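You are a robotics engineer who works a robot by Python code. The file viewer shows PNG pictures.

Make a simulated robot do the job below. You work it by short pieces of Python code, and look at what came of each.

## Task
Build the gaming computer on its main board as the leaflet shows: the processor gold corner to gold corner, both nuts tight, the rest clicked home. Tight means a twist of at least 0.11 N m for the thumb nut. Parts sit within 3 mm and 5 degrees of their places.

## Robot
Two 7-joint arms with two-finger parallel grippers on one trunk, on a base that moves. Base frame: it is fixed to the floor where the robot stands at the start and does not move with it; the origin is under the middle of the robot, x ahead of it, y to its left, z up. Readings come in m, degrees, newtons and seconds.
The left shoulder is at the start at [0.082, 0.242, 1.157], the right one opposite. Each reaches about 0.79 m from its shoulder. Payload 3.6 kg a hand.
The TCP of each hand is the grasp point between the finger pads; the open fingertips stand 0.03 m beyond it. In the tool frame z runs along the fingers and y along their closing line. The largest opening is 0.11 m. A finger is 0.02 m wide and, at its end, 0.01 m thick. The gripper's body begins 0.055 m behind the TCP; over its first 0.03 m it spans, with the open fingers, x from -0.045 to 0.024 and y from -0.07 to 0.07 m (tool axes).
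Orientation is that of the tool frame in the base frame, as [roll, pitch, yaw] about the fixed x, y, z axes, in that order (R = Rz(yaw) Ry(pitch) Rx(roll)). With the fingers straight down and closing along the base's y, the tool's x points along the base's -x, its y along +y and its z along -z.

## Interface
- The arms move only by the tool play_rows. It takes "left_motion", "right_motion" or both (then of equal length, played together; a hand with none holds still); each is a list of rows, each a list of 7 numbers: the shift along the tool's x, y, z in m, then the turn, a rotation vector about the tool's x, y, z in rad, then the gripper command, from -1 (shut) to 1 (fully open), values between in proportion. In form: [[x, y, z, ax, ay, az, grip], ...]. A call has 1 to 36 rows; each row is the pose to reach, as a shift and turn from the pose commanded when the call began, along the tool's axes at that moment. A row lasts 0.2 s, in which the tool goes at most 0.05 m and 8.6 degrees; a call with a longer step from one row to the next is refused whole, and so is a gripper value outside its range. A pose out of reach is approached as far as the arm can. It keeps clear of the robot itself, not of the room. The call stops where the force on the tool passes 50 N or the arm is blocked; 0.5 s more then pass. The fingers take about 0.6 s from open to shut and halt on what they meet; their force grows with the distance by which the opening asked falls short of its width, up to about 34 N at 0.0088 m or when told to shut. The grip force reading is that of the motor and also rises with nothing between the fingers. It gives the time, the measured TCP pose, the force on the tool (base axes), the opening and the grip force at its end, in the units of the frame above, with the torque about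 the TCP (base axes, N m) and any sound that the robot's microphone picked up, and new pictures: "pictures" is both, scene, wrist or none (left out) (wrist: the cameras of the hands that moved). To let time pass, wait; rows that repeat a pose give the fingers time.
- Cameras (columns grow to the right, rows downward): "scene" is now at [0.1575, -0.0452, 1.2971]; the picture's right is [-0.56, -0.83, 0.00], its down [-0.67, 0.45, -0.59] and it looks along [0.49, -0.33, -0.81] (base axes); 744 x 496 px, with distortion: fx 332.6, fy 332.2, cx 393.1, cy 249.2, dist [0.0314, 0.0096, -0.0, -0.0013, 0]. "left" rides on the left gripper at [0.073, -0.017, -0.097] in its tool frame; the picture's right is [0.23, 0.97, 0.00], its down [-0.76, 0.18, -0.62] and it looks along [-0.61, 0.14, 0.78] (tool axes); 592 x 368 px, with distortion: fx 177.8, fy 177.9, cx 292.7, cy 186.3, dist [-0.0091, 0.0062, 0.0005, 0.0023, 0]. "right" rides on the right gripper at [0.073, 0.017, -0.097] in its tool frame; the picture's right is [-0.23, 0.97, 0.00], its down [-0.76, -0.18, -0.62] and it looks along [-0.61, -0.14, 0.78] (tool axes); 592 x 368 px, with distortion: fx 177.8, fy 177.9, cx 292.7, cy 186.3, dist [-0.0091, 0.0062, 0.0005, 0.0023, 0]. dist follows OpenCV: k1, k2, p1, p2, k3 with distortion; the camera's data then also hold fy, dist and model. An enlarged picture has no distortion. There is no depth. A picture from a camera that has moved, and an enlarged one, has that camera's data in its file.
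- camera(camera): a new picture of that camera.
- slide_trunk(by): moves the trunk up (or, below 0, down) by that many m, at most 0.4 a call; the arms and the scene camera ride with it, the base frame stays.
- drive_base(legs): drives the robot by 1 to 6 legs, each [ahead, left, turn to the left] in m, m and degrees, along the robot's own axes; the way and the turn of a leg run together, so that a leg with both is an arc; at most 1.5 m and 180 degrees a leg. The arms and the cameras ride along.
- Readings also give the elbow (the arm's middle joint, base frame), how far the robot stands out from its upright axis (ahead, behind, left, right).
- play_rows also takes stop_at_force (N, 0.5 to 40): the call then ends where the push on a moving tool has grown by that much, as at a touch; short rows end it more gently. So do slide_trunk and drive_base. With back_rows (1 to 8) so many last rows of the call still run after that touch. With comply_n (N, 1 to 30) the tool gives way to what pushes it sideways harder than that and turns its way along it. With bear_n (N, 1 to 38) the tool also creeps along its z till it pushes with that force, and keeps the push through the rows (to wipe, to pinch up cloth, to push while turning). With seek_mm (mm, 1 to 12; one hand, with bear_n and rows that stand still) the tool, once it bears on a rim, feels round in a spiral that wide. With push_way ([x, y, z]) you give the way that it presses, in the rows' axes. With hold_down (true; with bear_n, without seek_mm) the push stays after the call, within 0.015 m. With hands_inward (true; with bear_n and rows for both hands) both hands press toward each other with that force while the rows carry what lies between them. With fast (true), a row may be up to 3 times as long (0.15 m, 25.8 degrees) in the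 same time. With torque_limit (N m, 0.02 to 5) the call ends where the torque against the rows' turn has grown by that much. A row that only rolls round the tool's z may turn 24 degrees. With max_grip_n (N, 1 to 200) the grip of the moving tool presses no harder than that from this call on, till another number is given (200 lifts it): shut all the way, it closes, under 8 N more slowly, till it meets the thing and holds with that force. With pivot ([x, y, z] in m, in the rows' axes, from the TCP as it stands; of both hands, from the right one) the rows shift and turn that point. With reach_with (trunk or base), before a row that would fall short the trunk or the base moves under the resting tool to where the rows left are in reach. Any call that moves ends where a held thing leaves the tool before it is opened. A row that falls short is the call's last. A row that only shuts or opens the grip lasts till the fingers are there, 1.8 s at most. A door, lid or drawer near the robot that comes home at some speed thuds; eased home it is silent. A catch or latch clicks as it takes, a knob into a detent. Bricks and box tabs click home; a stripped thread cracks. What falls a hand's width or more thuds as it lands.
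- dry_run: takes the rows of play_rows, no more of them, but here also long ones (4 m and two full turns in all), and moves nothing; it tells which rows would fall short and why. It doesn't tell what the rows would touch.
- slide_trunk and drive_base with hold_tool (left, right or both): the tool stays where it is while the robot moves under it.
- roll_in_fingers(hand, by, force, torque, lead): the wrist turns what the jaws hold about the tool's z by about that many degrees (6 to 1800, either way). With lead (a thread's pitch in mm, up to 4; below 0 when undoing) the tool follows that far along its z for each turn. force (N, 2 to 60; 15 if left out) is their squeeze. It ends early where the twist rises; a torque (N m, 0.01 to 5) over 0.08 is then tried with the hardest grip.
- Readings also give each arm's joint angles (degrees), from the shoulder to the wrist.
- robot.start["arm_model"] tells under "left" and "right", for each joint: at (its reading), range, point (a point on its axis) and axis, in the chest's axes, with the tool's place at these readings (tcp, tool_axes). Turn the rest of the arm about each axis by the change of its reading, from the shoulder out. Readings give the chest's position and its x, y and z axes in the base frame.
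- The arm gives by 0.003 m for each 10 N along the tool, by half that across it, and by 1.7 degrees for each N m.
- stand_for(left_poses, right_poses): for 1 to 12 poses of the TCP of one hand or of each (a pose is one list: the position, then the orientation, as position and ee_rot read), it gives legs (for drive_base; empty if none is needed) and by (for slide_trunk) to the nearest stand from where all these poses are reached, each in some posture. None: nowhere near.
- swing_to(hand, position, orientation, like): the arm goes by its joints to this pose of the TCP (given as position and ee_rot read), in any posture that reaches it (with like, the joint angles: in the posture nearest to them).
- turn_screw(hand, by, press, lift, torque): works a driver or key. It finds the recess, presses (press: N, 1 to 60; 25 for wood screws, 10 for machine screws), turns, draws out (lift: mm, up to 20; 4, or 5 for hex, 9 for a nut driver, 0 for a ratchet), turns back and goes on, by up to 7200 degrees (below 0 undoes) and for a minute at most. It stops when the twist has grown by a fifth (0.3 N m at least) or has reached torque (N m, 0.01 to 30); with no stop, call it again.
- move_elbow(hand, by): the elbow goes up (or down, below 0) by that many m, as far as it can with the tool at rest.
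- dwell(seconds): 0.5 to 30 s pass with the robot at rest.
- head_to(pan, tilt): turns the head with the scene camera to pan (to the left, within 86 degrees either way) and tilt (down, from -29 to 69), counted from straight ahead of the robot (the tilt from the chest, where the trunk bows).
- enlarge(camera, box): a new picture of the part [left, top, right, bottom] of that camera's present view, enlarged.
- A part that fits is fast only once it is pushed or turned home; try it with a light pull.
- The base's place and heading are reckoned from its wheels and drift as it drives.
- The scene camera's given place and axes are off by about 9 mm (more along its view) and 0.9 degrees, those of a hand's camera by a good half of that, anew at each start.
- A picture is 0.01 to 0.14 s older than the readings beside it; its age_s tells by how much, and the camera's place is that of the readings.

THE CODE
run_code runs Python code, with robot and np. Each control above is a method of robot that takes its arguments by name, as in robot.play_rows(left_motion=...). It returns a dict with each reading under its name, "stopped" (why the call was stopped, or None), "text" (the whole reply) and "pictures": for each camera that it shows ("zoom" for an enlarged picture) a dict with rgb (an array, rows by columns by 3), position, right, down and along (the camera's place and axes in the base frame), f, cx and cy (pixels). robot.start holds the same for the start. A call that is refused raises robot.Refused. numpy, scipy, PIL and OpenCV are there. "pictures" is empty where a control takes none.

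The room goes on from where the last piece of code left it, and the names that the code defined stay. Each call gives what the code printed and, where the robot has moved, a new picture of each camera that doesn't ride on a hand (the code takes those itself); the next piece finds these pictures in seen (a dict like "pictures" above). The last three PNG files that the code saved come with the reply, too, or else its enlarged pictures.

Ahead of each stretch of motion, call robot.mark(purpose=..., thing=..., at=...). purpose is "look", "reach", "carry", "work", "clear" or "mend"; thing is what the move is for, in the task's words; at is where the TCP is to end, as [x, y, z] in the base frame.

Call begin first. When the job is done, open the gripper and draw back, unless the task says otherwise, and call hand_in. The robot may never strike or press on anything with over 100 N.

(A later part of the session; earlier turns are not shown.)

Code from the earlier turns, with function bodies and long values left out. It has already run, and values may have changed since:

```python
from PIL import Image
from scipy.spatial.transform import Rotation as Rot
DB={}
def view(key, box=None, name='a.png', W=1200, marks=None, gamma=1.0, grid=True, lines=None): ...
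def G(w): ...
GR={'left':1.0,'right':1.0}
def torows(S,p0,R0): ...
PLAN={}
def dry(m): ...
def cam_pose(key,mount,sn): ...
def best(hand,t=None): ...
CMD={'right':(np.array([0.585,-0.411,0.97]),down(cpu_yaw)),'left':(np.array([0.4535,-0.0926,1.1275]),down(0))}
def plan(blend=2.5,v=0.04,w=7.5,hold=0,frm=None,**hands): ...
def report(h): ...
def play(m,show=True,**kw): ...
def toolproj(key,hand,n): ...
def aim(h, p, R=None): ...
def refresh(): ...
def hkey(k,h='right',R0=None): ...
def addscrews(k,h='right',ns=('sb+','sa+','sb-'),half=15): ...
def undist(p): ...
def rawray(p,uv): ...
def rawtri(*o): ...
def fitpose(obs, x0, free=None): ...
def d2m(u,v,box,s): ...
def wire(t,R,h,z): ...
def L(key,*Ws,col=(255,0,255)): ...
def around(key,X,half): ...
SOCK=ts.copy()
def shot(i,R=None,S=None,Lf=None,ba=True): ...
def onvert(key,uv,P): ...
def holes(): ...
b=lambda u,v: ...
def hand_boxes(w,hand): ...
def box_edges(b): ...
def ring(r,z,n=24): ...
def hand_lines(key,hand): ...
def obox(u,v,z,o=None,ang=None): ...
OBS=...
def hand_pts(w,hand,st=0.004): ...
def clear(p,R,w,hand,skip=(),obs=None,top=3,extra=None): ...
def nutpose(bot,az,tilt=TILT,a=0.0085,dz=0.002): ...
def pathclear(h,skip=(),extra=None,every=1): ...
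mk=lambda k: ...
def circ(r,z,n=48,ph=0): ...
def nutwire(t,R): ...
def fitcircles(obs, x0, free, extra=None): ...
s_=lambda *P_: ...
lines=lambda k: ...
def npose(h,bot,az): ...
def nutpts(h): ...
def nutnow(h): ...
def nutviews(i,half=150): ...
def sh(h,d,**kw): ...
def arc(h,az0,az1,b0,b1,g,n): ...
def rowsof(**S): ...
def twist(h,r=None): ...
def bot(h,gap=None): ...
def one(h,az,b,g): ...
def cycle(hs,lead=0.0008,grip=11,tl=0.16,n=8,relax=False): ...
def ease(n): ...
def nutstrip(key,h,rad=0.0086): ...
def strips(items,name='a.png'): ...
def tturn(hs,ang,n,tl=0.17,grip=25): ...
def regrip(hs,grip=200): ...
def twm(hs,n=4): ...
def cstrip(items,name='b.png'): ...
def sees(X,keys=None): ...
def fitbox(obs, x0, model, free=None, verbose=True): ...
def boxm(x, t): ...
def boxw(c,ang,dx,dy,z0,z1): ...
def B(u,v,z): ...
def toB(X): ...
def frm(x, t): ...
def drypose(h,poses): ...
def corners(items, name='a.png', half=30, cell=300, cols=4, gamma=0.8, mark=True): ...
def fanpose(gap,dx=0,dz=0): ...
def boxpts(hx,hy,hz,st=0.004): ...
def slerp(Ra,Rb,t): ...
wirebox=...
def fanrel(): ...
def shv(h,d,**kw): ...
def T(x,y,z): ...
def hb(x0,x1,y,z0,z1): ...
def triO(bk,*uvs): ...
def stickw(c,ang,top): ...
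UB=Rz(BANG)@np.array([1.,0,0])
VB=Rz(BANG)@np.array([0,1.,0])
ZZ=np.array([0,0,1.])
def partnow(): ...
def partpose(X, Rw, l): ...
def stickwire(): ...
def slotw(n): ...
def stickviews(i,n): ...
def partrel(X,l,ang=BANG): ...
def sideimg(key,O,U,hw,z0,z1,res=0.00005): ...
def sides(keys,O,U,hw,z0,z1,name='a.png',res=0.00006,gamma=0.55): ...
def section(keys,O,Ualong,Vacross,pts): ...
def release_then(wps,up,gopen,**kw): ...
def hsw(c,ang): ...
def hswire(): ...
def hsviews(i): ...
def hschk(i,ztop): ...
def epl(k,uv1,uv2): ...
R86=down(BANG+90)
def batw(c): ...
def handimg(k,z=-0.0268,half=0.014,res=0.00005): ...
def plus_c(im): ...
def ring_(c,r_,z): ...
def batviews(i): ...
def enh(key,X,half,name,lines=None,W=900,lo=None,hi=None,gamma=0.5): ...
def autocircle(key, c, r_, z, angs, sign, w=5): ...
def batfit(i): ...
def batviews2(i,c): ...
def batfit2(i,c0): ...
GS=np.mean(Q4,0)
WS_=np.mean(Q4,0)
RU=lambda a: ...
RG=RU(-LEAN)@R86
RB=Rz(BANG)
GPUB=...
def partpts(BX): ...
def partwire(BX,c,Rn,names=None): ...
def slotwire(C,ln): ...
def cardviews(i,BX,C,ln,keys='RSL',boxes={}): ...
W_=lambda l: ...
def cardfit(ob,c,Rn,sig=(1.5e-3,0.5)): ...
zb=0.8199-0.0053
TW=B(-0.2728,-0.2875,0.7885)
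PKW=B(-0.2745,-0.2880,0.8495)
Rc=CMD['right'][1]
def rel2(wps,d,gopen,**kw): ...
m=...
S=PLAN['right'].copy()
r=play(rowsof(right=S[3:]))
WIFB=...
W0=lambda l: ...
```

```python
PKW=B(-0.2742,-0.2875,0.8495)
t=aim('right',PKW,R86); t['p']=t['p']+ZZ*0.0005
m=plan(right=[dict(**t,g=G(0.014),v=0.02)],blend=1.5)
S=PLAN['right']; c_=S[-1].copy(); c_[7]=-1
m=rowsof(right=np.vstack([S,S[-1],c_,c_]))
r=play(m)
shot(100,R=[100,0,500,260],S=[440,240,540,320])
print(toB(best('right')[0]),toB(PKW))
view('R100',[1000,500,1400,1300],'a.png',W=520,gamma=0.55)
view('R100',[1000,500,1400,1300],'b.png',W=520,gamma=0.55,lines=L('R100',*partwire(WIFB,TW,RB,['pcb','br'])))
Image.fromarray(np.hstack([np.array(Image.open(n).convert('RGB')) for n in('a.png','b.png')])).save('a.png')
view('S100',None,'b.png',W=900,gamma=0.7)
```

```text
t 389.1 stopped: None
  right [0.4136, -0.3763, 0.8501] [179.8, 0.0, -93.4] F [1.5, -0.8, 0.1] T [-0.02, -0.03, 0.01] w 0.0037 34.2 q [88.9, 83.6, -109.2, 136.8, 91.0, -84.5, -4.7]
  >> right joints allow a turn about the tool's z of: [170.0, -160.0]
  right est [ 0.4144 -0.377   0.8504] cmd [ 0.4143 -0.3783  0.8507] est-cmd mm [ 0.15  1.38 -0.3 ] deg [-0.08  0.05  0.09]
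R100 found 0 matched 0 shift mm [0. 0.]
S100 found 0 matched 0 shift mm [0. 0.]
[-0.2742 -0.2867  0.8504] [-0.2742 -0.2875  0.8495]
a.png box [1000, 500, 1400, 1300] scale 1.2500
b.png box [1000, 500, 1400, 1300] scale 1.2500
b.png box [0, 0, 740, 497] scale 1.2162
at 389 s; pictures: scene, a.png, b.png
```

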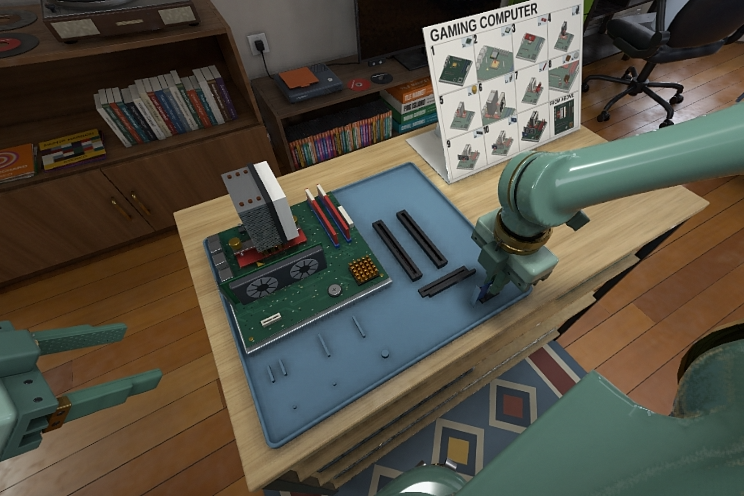

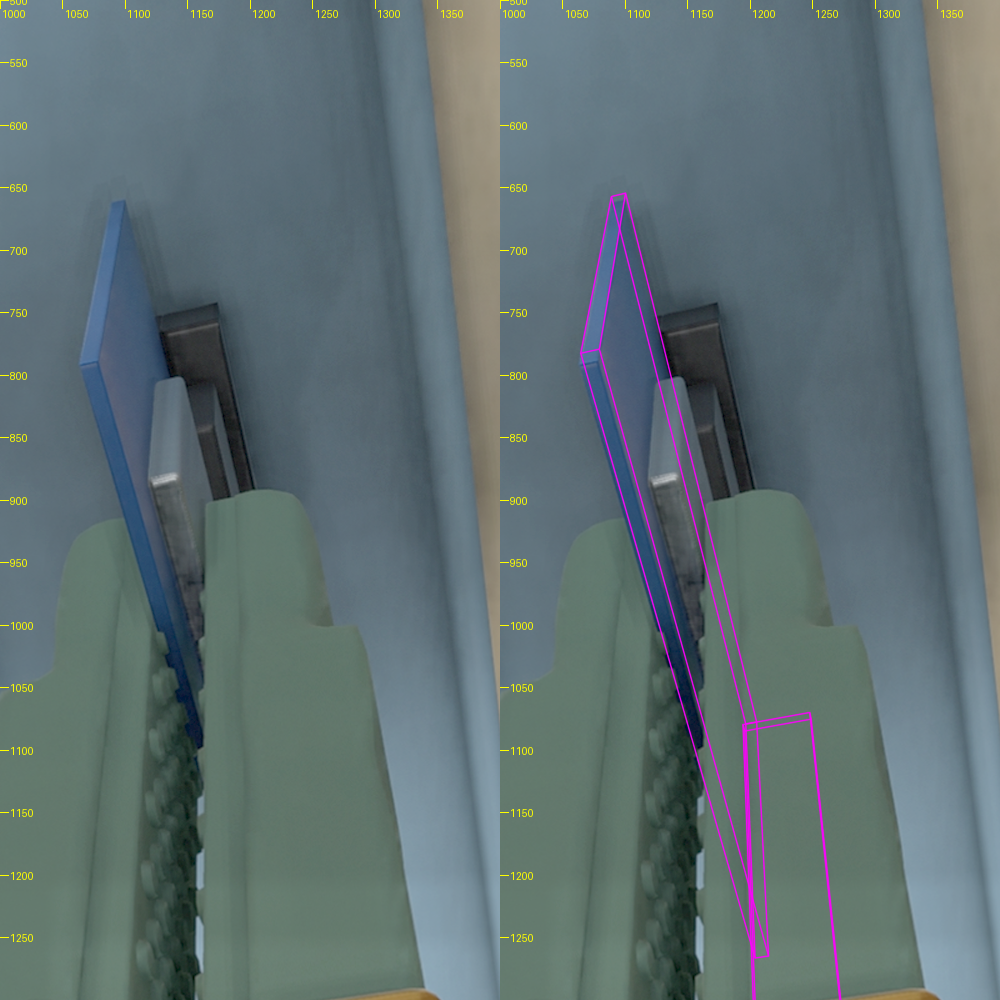

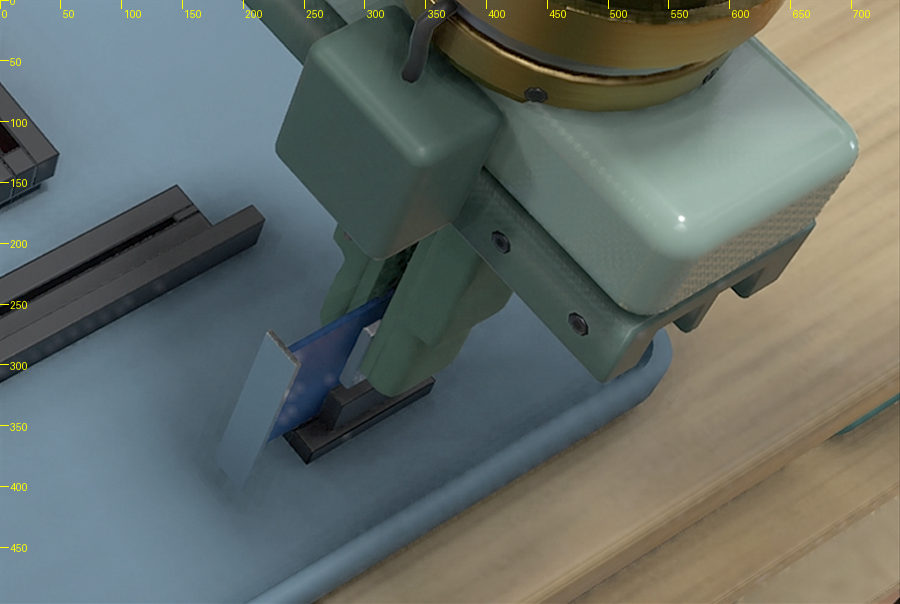

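```python
pe,Re=best('right')
PH=Re.T@(TW+VB*0.0008-pe); PHR=Re.T@RB
WIFB['chip']=([-.0032,-.020,.020],[-.0008,.010,.044])
EX=partpts(WIFB)
p0,Rc=CMD['right']
hv=partpose(WS_+ZZ*0.011,RB,[0,0,0])
m=plan(right=[dict(p=p0+ZZ*0.028+UB*0.0003,R=Rc,g=-1,v=0.014),dict(p=p0+ZZ*0.052+VB*0.03+UB*0.018,R=Rc,g=-1,v=0.03),dict(p=hv['p']+ZZ*0.018-VB*0.03-UB*0.014,R=hv['R'],g=-1,v=0.04),dict(p=hv['p']+ZZ*0.001,R=hv['R'],g=-1,v=0.02)],blend=2.0)
pathclear('right',skip=('wifi','wifibr'),extra=EX); dry(m)
print(np.round([toB(s[:3]) for s in PLAN['right']],4))
```

```text
right [(1, -5.5, 'wifihol', 'held'), (2, -3.9, 'wifihol', 'held'), (3, 10.3, 'wifihol', 'held'), (4, 25.3, 'wifihol', 'held'), (5, 44.3, 'wifihol', 'held'), (6, 53.9, 'floor', 'held'), (7, 54.9, 'floor', 'held'), (8, 56.0, 'floor', 'held'), (9, 44.5, 'hs', 'held'), (10, 37.5, 'hs', 'held'), (11, 37.1, 'board', 'held'), (12, 31.2, 'pcie1', 'held'), (13, 20.9, 'pcie1', 'held'), (14, 14.3, 'pcie1', 'held'), (15, 12.0, 'pcie1', 'held')]
rows 15 | every row is in reach
[[-0.2742 -0.2881  0.8541]
 [-0.2741 -0.2881  0.864 ]
 [-0.2714 -0.2836  0.8781]
 [-0.2628 -0.2683  0.8928]
 [-0.2504 -0.2401  0.9019]
 [-0.2377 -0.2049  0.9042]
 [-0.225  -0.1684  0.9053]
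 [-0.2122 -0.132   0.9064]
 [-0.1995 -0.0955  0.9075]
 [-0.1868 -0.059   0.9086]
 [-0.1741 -0.0225  0.9096]
 [-0.1626  0.0092  0.9085]
 [-0.1537  0.0309  0.9025]
 [-0.1483  0.0424  0.896 ]
 [-0.1465  0.0464  0.8938]]
at 389 s; pictures: scene
```

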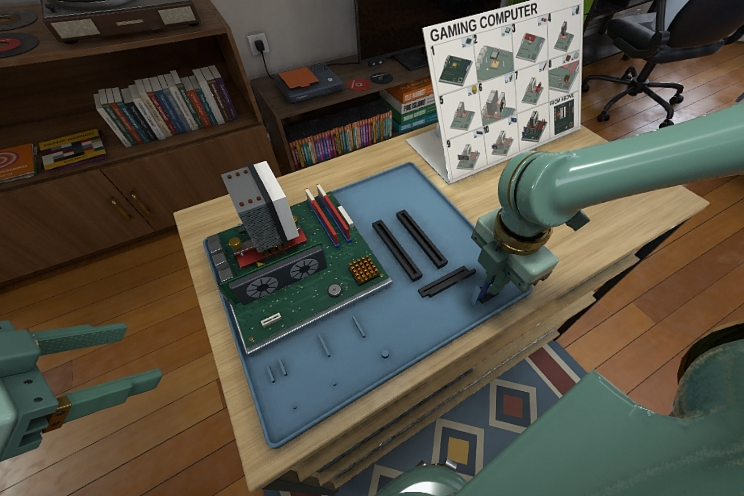

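```python
m=plan(right=[dict(p=p0+ZZ*0.036+UB*0.0003+VB*0.0004,R=Rc,g=-1,v=0.014),dict(p=p0+ZZ*0.054+VB*0.03+UB*0.018,R=Rc,g=-1,v=0.028),dict(p=hv['p']+ZZ*0.018-VB*0.03-UB*0.014,R=hv['R'],g=-1,v=0.04),dict(p=hv['p']+ZZ*0.001,R=hv['R'],g=-1,v=0.02)],blend=2.0)
print(np.round([toB(s[:3]) for s in PLAN['right']][:6],4))
d_=dry(m); assert 'every row is in reach' in d_['text']
robot.mark(purpose='carry',thing='wifi card',at=list(partpose(WS_-ZZ*0.0053,RB,[0,0,0])['p']))
r=play(m); print([l for l in r['text'].split('\n') if 'heard' in l])
shot(101,R=[100,0,500,260],S=[215,150,400,360],Lf=[200,100,420,230])
partrel(WS_,[0,0,0])
cardviews(101,WIFB,WS_,0.0287,boxes={'R':[900,450,1500,1150],'S':[100,700,600,1200],'L':[330,20,680,400]})
```

```text
[[-0.2742 -0.2881  0.8544]
 [-0.2741 -0.288   0.8651]
 [-0.2733 -0.2866  0.8792]
 [-0.2671 -0.2762  0.8927]
 [-0.2551 -0.2517  0.9022]
 [-0.2421 -0.2174  0.9056]]
rows 15 | every row is in reach
t 392.5 stopped: None
  right [0.5621, -0.0525, 0.8921] [179.8, 0.0, -93.4] F [-0.3, -0.3, -1.0] T [0.01, 0.01, 0.0] w 0.0037 34.1 q [96.6, 13.7, -101.0, 95.8, 114.2, -94.2, 24.4]
  >> right joints allow a turn about the tool's z of: [180.0, -210.0]
  right est [ 0.5626 -0.0524  0.8924] cmd [ 0.562  -0.0521  0.8938] est-cmd mm [ 0.59 -0.28 -1.41] deg [-0.02  0.03 -0.  ]
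[]
R101 found 30 matched 29 shift mm [-0.71 -0.01]
S101 found 45 matched 44 shift mm [ 0.17 -0.09]
L101 found 7 matched 7 shift mm [-0.67  2.1 ]
part point rel. target mm [-0.01 -0.26 10.37] rot [-0.04  0.06 -0.  ]
a.png box [900, 450, 1500, 1150] scale 1.4286
b.png box [100, 700, 600, 1200] scale 2.0000
c.png box [330, 20, 680, 400] scale 2.6316
at 393 s; pictures: scene, a.png, b.png, c.png
```

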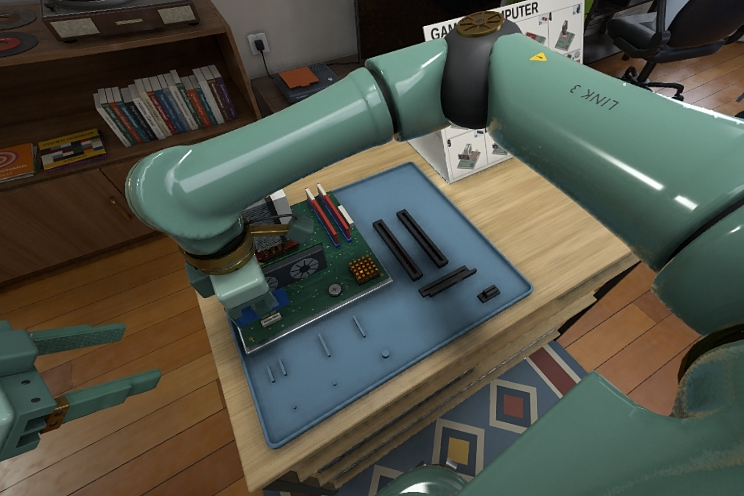

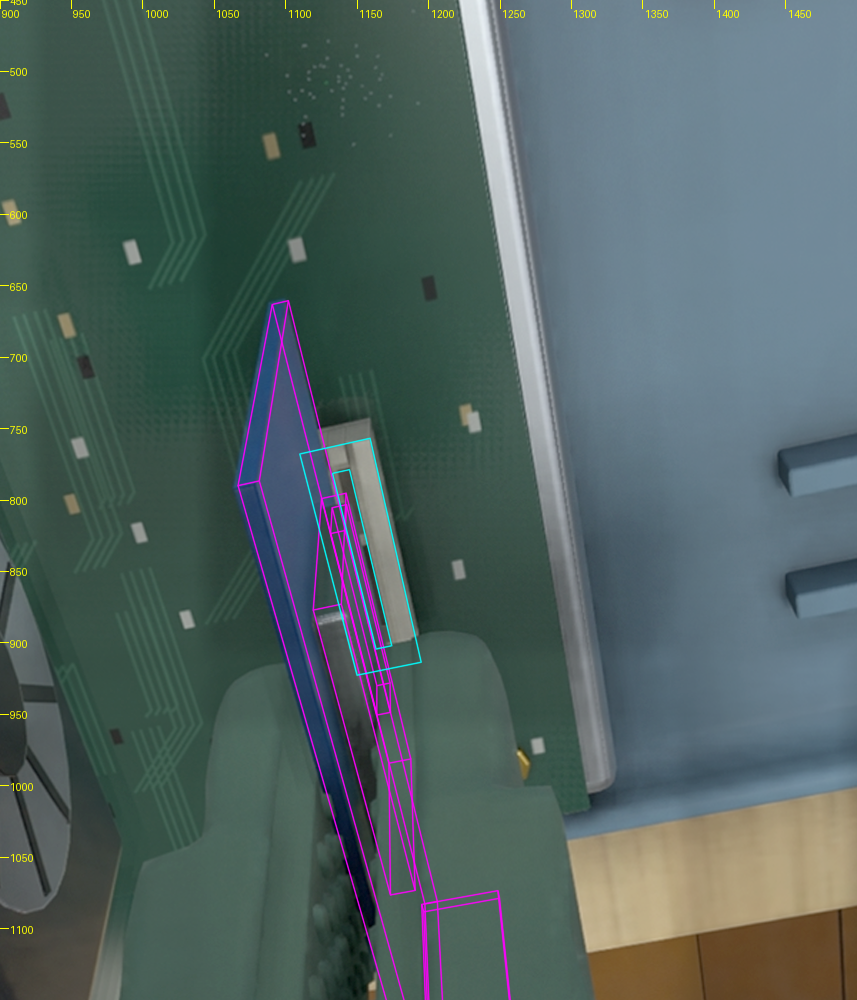

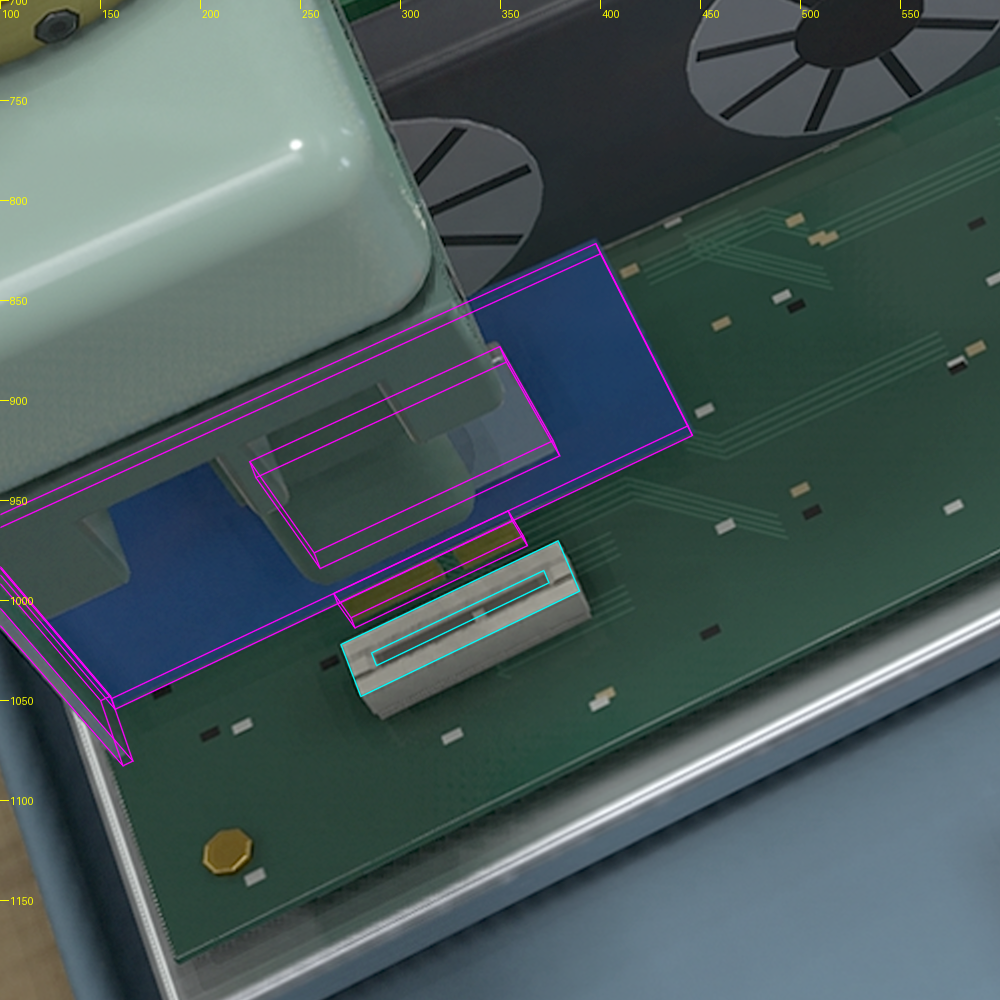

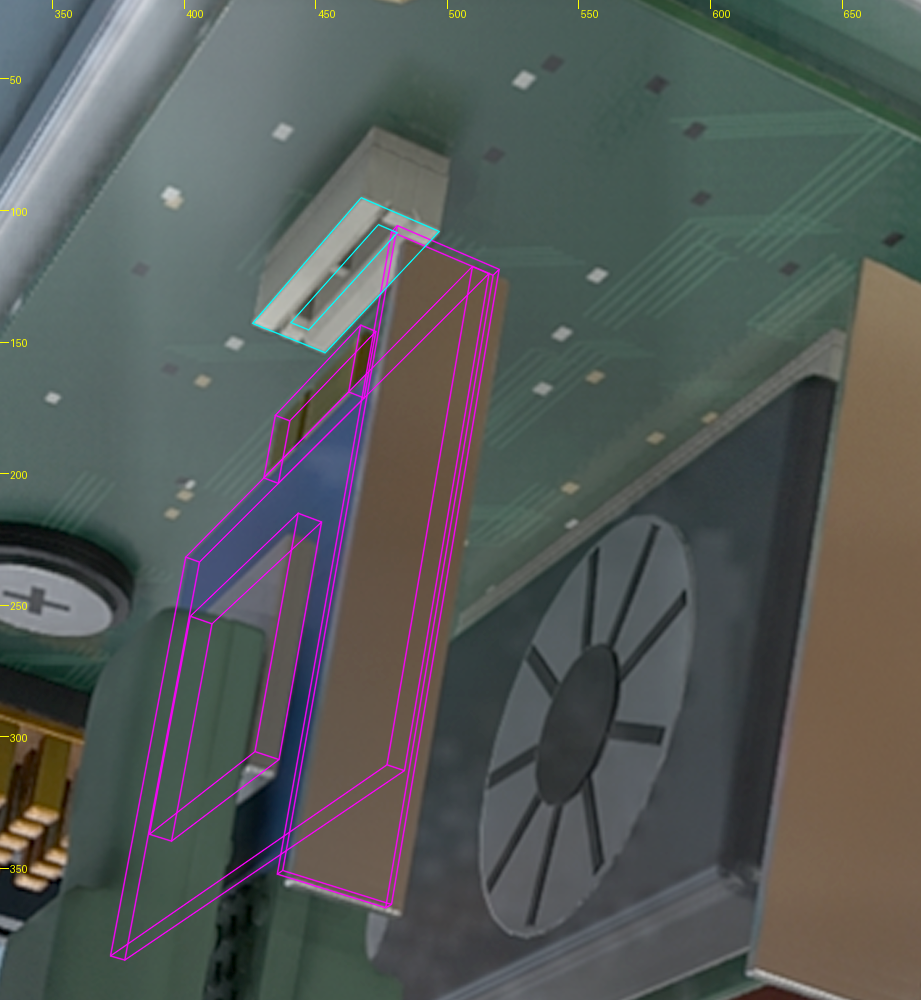

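```python
c,Rn=partnow()
W_=lambda l:c+Rn@np.array(l)
loc=[('R101',[-.0008,-.0348,.053]),('R101',[-.0008,-.0348,.007]),('S101',[-.0008,-.0348,.007]),('S101',[.0008,-.0348,.053]),
     ('S101',[-.0008,-.01115,0]),('S101',[-.0008,.01115,0]),('L101',[-.0008,-.01115,0]),('L101',[-.0008,.01115,0]),
     ('L101',[-.0008,-.0348,.007]),('S101',[-.0008,.0387,.007]),('L101',[-.0085,.0399,.007]),('L101',[-.0085,.0399,.065])]
cf=corners([(k,W_(l)) for k,l in loc],half=15,name='a.png')
sides(['S101','L101'],WS_-UB*0.0008,-VB,0.02,0.816,0.84,res=0.00005,name='b.png')
```

```text
at 393 s; pictures: a.png, b.png
```

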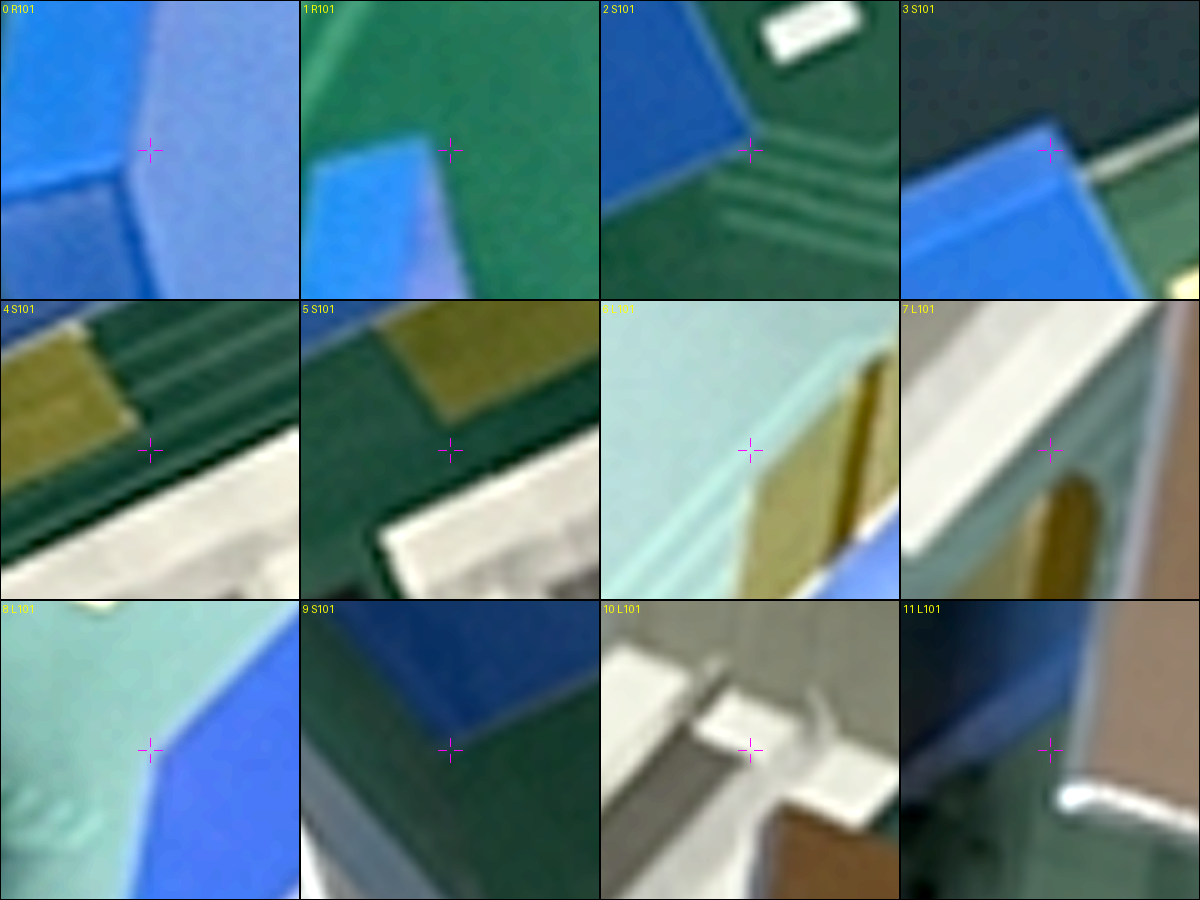

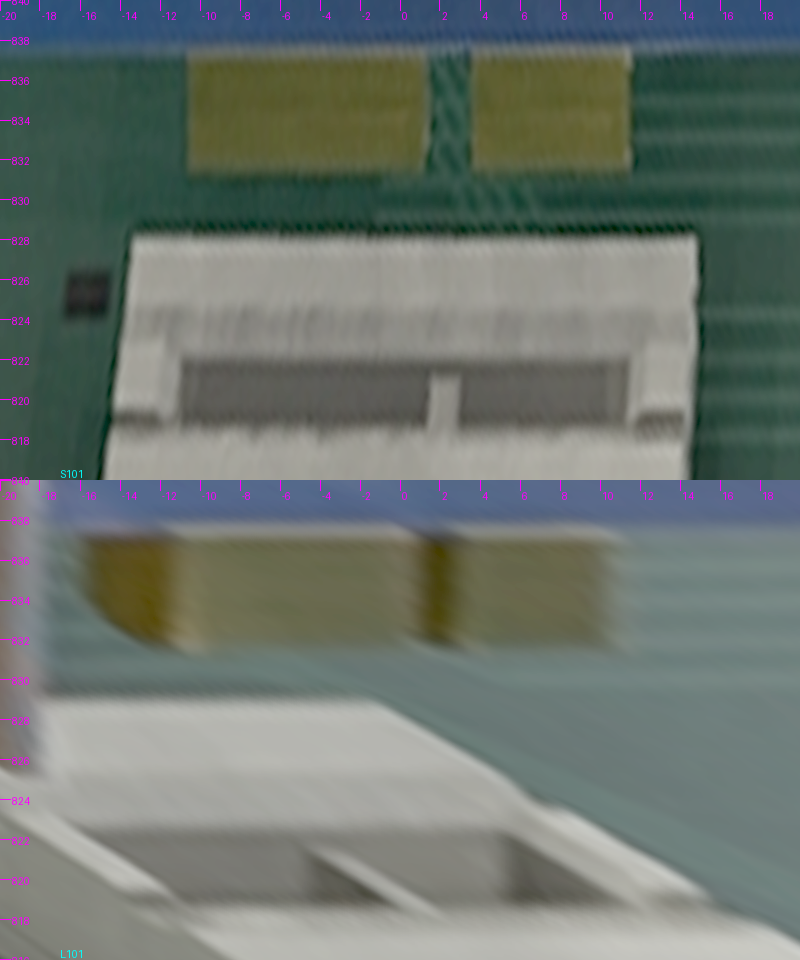

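```python
pe,Re=best('right')
PH=PH+Re.T@(UB*0.00025-VB*0.0001+ZZ*0.0005)
t=partpose(WS_-ZZ*0.0012,RB,[0,0,0]); t=aim('right',t['p'],t['R'])
m=plan(right=[dict(p=t['p']+ZZ*0.003,R=t['R'],g=-1,v=0.006),dict(**t,g=-1,v=0.003)],blend=1.0,hold=1)
r=play(m); print([l for l in r['text'].split('\n') if 'heard' in l])
shot(102,R=[100,0,500,260],S=[215,150,400,360],Lf=[200,100,420,230])
partrel(WS_,[0,0,0])
sides(['S102','L102'],WS_-UB*0.0008,-VB,0.02,0.812,0.834,res=0.00005,name='b.png')
```

```text
t 393.7 stopped: None
  right [0.5616, -0.0514, 0.8807] [179.8, -0.1, -93.5] F [0.6, -0.7, 2.1] T [-0.06, -0.05, 0.01] w 0.0037 34.4 q [95.3, 13.4, -101.4, 95.1, 112.5, -93.5, 24.1]
  >> right joints allow a turn about the tool's z of: [180.0, -210.0]
  right est [ 0.5619 -0.0508  0.8813] cmd [ 0.5618 -0.0518  0.8817] est-cmd mm [ 0.12  0.98 -0.39] deg [-0.09  0.03 -0.08]
[]
R102 found 27 matched 26 shift mm [-0.13 -0.98]
S102 found 45 matched 44 shift mm [ 0.09 -0.07]
L102 found 5 matched 5 shift mm [-0.54  1.96]
part point rel. target mm [-0.    0.17 -0.01] rot [-0.08  0.01 -0.05]
at 394 s; pictures: scene, b.png
```

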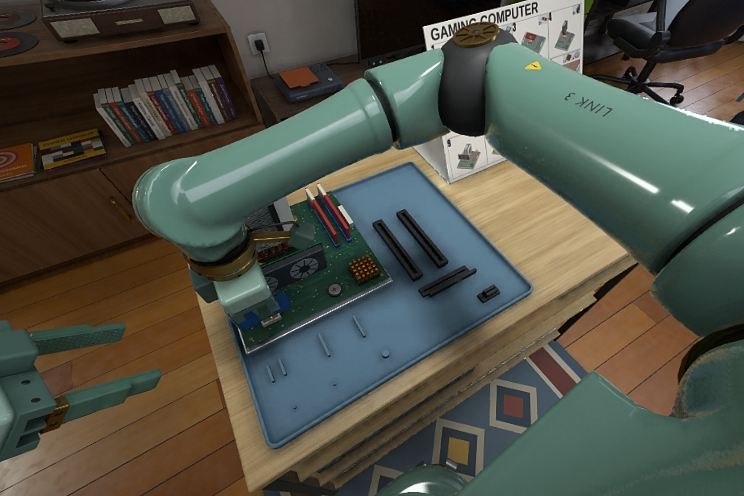

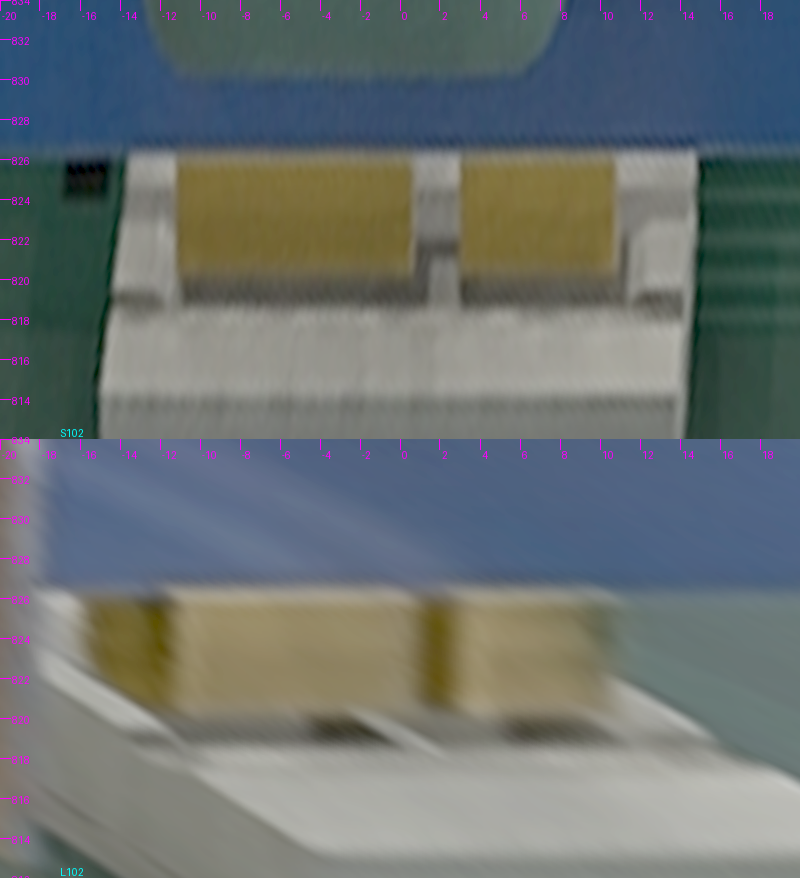

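```python
robot.mark(purpose='work',thing='wifi card',at=list(partpose(WS_-ZZ*0.0053,RB,[0,0,0])['p']))
m=plan(right=[shv('right',-VB*0.0004+UB*0.0001-ZZ*0.002,R=CMD['right'][1],g=-1,v=0.002),shv('right',-VB*0.0004+UB*0.0001-ZZ*0.010,R=CMD['right'][1],g=-1,v=0.0025)],blend=0.5,hold=2)
r=play(m); print([l for l in r['text'].split('\n') if 'heard' in l])
shot(103,R=[100,0,500,260],S=[215,150,400,360],Lf=[200,100,420,230])
partrel(WS_,[0,0,0])
sides(['S103','L103'],WS_-UB*0.0008,-VB,0.02,0.812,0.834,res=0.00005,name='b.png')
```

```text
t 395.1 stopped: None
  right [0.5613, -0.0527, 0.8746] [179.9, 0.1, -93.4] F [0.3, -1.0, 13.7] T [-0.01, 0.02, -0.01] w 0.0037 34.5 q [94.5, 13.5, -101.6, 94.9, 111.5, -92.9, 23.8]
  >> right joints allow a turn about the tool's z of: [180.0, -200.0]
  >> heard: snap
  right est [ 0.5621 -0.052   0.8756] cmd [ 0.5618 -0.0522  0.8717] est-cmd mm [0.31 0.24 3.9 ] deg [ 0.05 -0.13 -0.04]
['heard: snap']
R103 found 25 matched 24 shift mm [-0.51 -0.  ]
S103 found 43 matched 42 shift mm [ 0.21 -0.11]
L103 found 6 matched 6 shift mm [-0.45  1.5 ]
part point rel. target mm [ 0.02  0.13 -5.55] rot [ 0.08 -0.15 -0.03]
at 395 s; pictures: scene, b.png
```

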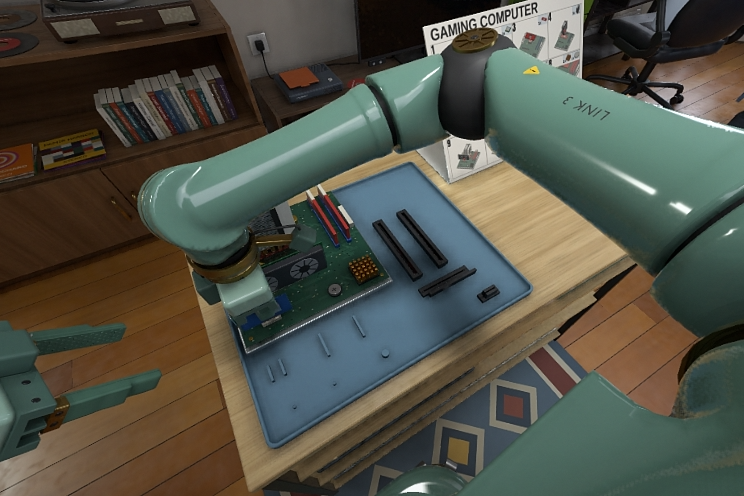

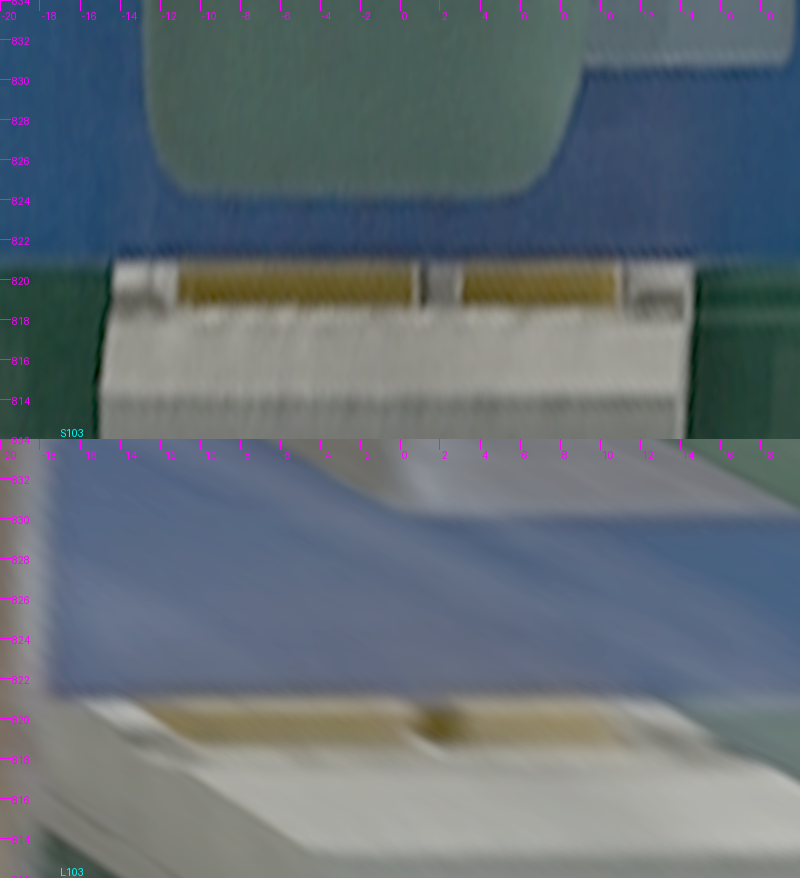

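```python
c,Rn=partnow()
OBS['wifi']=obox([-0.1451-0.0033,-0.1451+0.0009],[0.0464-0.035,0.0464+0.039],[0.821,0.8675],o=SOCK)
OBS['wifibr']=obox([-0.1451-0.009,-0.1451+0.0015],[0.0464+0.0385,0.0464+0.040],[0.821,0.880],o=SOCK)
Rc=CMD['right'][1]
END=np.array([0.50,-0.27,0.98])
m=rel2(lambda p1:[dict(p=p1+ZZ*0.045,R=Rc,g=G(0.022),v=0.02),dict(p=p1+ZZ*0.075-UB*0.02-VB*0.04,R=Rc,g=G(0.04),v=0.035),dict(p=END,R=Rc,g=1.0)],ZZ*0.004,G(0.022),blend=2.0)
pathclear('right'); pathclear('right',skip=('wifi',)); d_=dry(m); assert 'every row is in reach' in d_['text']
S=PLAN['right'].copy()
robot.mark(purpose='clear',thing='wifi card',at=list(END))
r=play(rowsof(right=S[:3])); print([l for l in r['text'].split('\n') if 'heard' in l])
assert not r['stopped'] and r['right_gripper_width']>0.018
r=play(rowsof(right=S[3:])); print([l for l in r['text'].split('\n') if 'heard' in l])
shot(104,R=[100,0,500,260],S=[205,150,400,360],Lf=[200,100,420,230])
view('S104',None,'a.png',W=1000,gamma=0.7)
view('L104',None,'b.png',W=1200,gamma=0.7)
view('R104',None,'c.png',W=1200,gamma=0.7)
```

```text
right [(1, -1.7, 'wifi', 'fin'), (2, -1.7, 'wifi', 'tip'), (3, 8.5, 'wifi', 'tip'), (4, 8.5, 'wifi', 'tip'), (5, 8.5, 'wifi', 'tip'), (6, 16.6, 'gpu', 'tip'), (7, 28.3, 'gpu', 'tip'), (8, 43.0, 'gpu', 'tip'), (9, 51.5, 'gpu', 'tip'), (10, 56.2, 'gpu', 'tip'), (11, 64.9, 'gpu', 'tip'), (12, 88.4, 'gpu', 'tip'), (13, 110.3, 'gpu', 'tip'), (14, 118.3, 'gpu', 'tip')]
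right [(1, 20.8, 'gpu', 'fin'), (2, 20.8, 'gpu', 'fin'), (3, 9.8, 'gpu', 'fin'), (4, 9.9, 'gpu', 'fin'), (5, 10.0, 'gpu', 'fin'), (6, 16.6, 'gpu', 'tip'), (7, 28.3, 'gpu', 'tip'), (8, 43.0, 'gpu', 'tip'), (9, 51.5, 'gpu', 'tip'), (10, 56.2, 'gpu', 'tip'), (11, 64.9, 'gpu', 'tip'), (12, 88.4, 'gpu', 'tip'), (13, 110.3, 'gpu', 'tip'), (14, 118.3, 'gpu', 'tip')]
rows 14 | every row is in reach
t 396.0 stopped: None
  right [0.5604, -0.052, 0.8747] [179.9, 0.1, -93.4] F [-0.9, 0.7, -0.6] T [0.0, 0.01, -0.01] w 0.0215 0.1 q [94.5, 13.7, -101.6, 95.3, 111.3, -92.8, 24.0]
  >> right joints allow a turn about the tool's z of: [180.0, -210.0]
  right est [ 0.5611 -0.0526  0.8745] cmd [ 0.5618 -0.0522  0.8757] est-cmd mm [-0.7  -0.41 -1.23] deg [ 0.   -0.09 -0.06]
[]
t 398.7 stopped: None
  right [0.5039, -0.2733, 0.9791] [179.7, -0.1, -93.5] F [-0.2, 0.8, -0.1] T [0.02, 0.03, 0.04] w 0.1101 0.1 q [109.7, 58.2, -100.3, 128.1, 125.3, -103.1, 15.0]
  >> right joints allow a turn about the tool's z of: [170.0, -220.0]
  right est [ 0.5042 -0.2736  0.9789] cmd [ 0.5  -0.27  0.98] est-cmd mm [ 4.2  -3.59 -1.15] deg [-0.06  0.06 -0.18]
[]
R104 found 51 matched 51 shift mm [0.29 0.71]
S104 found 54 matched 54 shift mm [ 0.08 -0.07]
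L104 found 15 matched 14 shift mm [-0.31  3.01]
a.png box [0, 0, 1159, 1257] scale 0.7955
b.png box [0, 0, 1322, 792] scale 0.9077
c.png box [0, 0, 2404, 1570] scale 0.4992
at 399 s; pictures: scene, a.png, b.png, c.png
```

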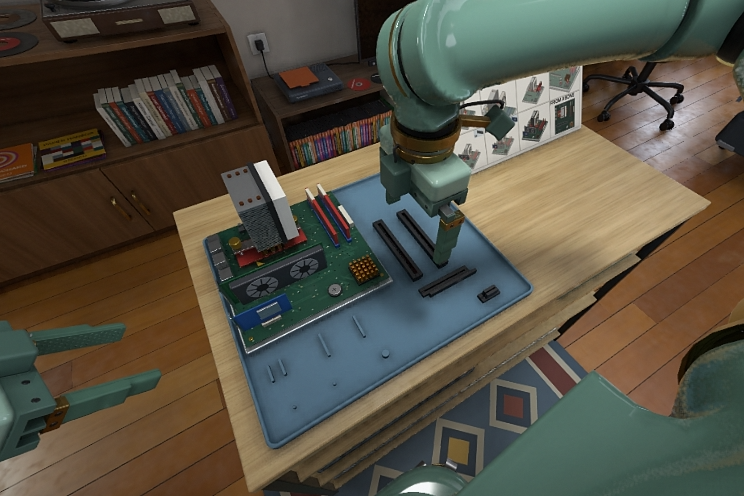

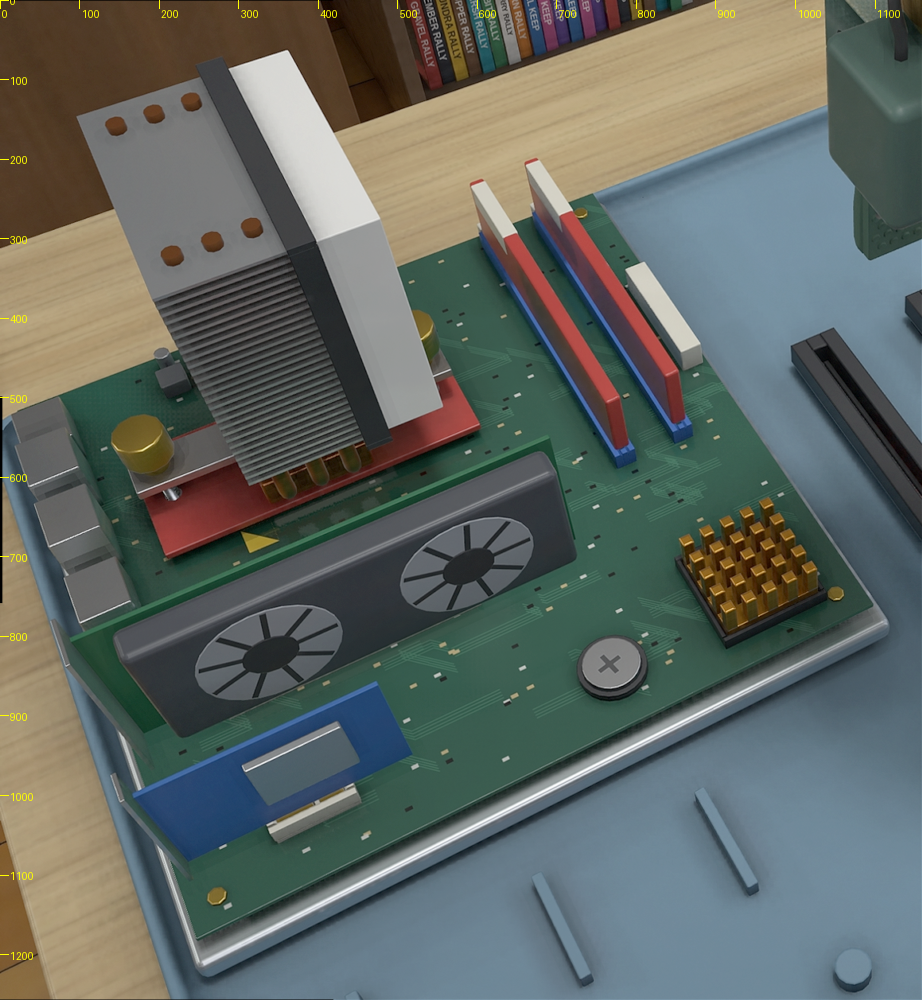

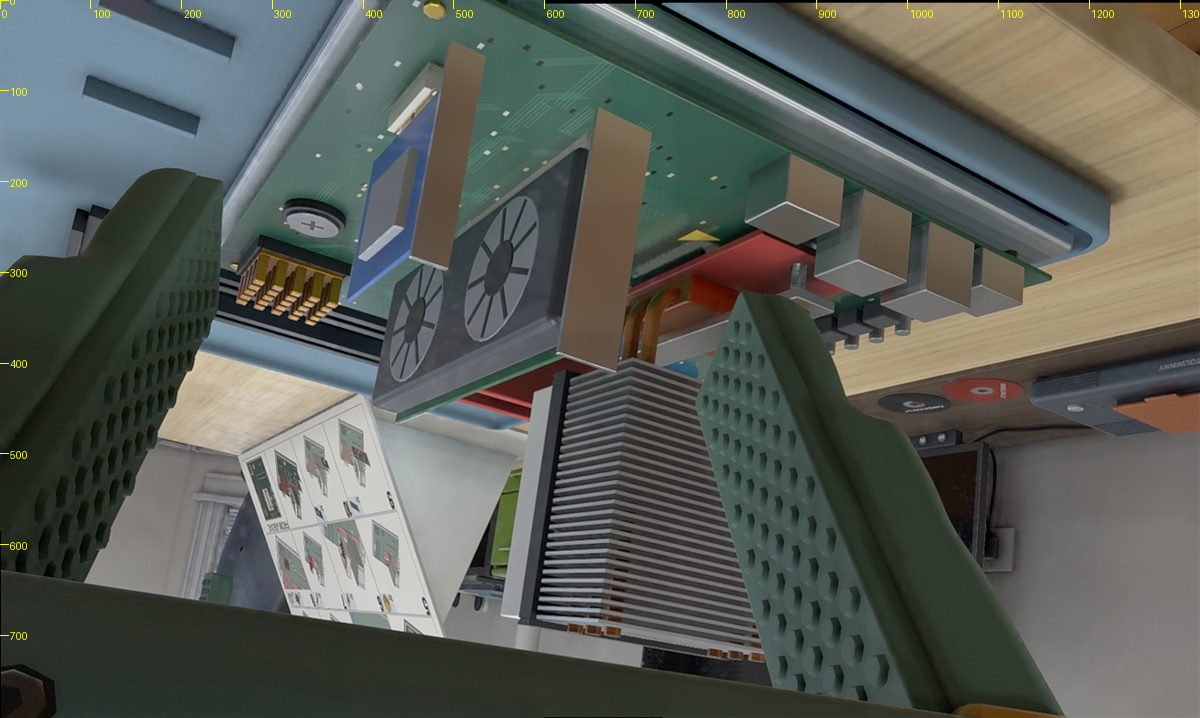

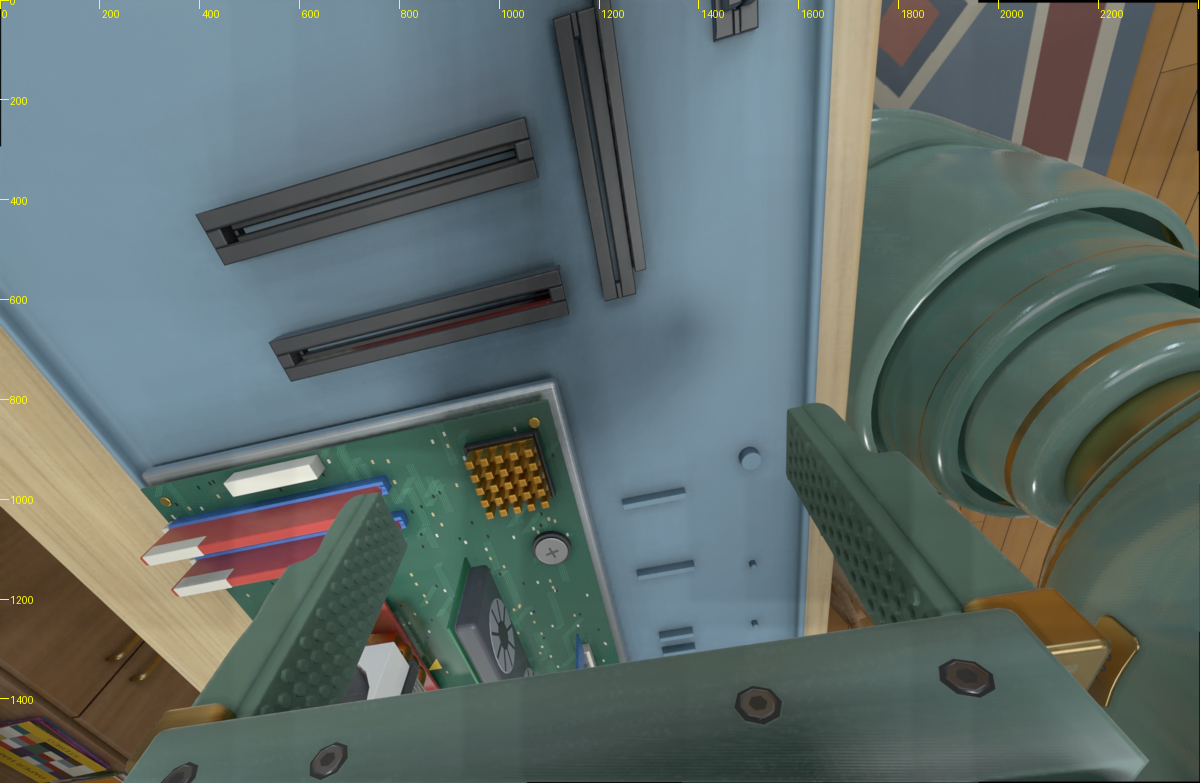

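```python
def obw(n):
    v=OBS[n]; return wirebox(v['o']+v['Q']@((v['lo']+v['hi'])/2),v['Q'],(v['hi']-v['lo'])/2)
Ws=partwire(GPUB,GS-ZZ*0.0053,RB,['pcb','br'])+partwire(WIFB,WS_-ZZ*0.0058,RB,['pcb','br'])
for n in('fan','hs','ramA','ramB'): Ws+=obw(n)
view('S104',None,'a.png',W=1100,gamma=0.7,lines=L('S104',*Ws))
view('L104',[300,0,950,780],'b.png',W=900,gamma=0.7,lines=L('L104',*Ws))
print([k for k in DB if k[0] in 'SR' and len(k)<=4][:14])
view('R0f',None,'c.png',W=1300,gamma=0.9)
```

```text
a.png box [0, 0, 1159, 1257] scale 0.7955
b.png box [300, 0, 950, 780] scale 1.2821
['R0a', 'S0a', 'S0', 'R0', 'S0f1', 'S0f2', 'R0f', 'S0f3', 'S0t', 'R0t', 'S1', 'R1', 'R2', 'S2']
c.png box [0, 0, 2043, 976] scale 0.6363
at 399 s; pictures: a.png, b.png, c.png
```

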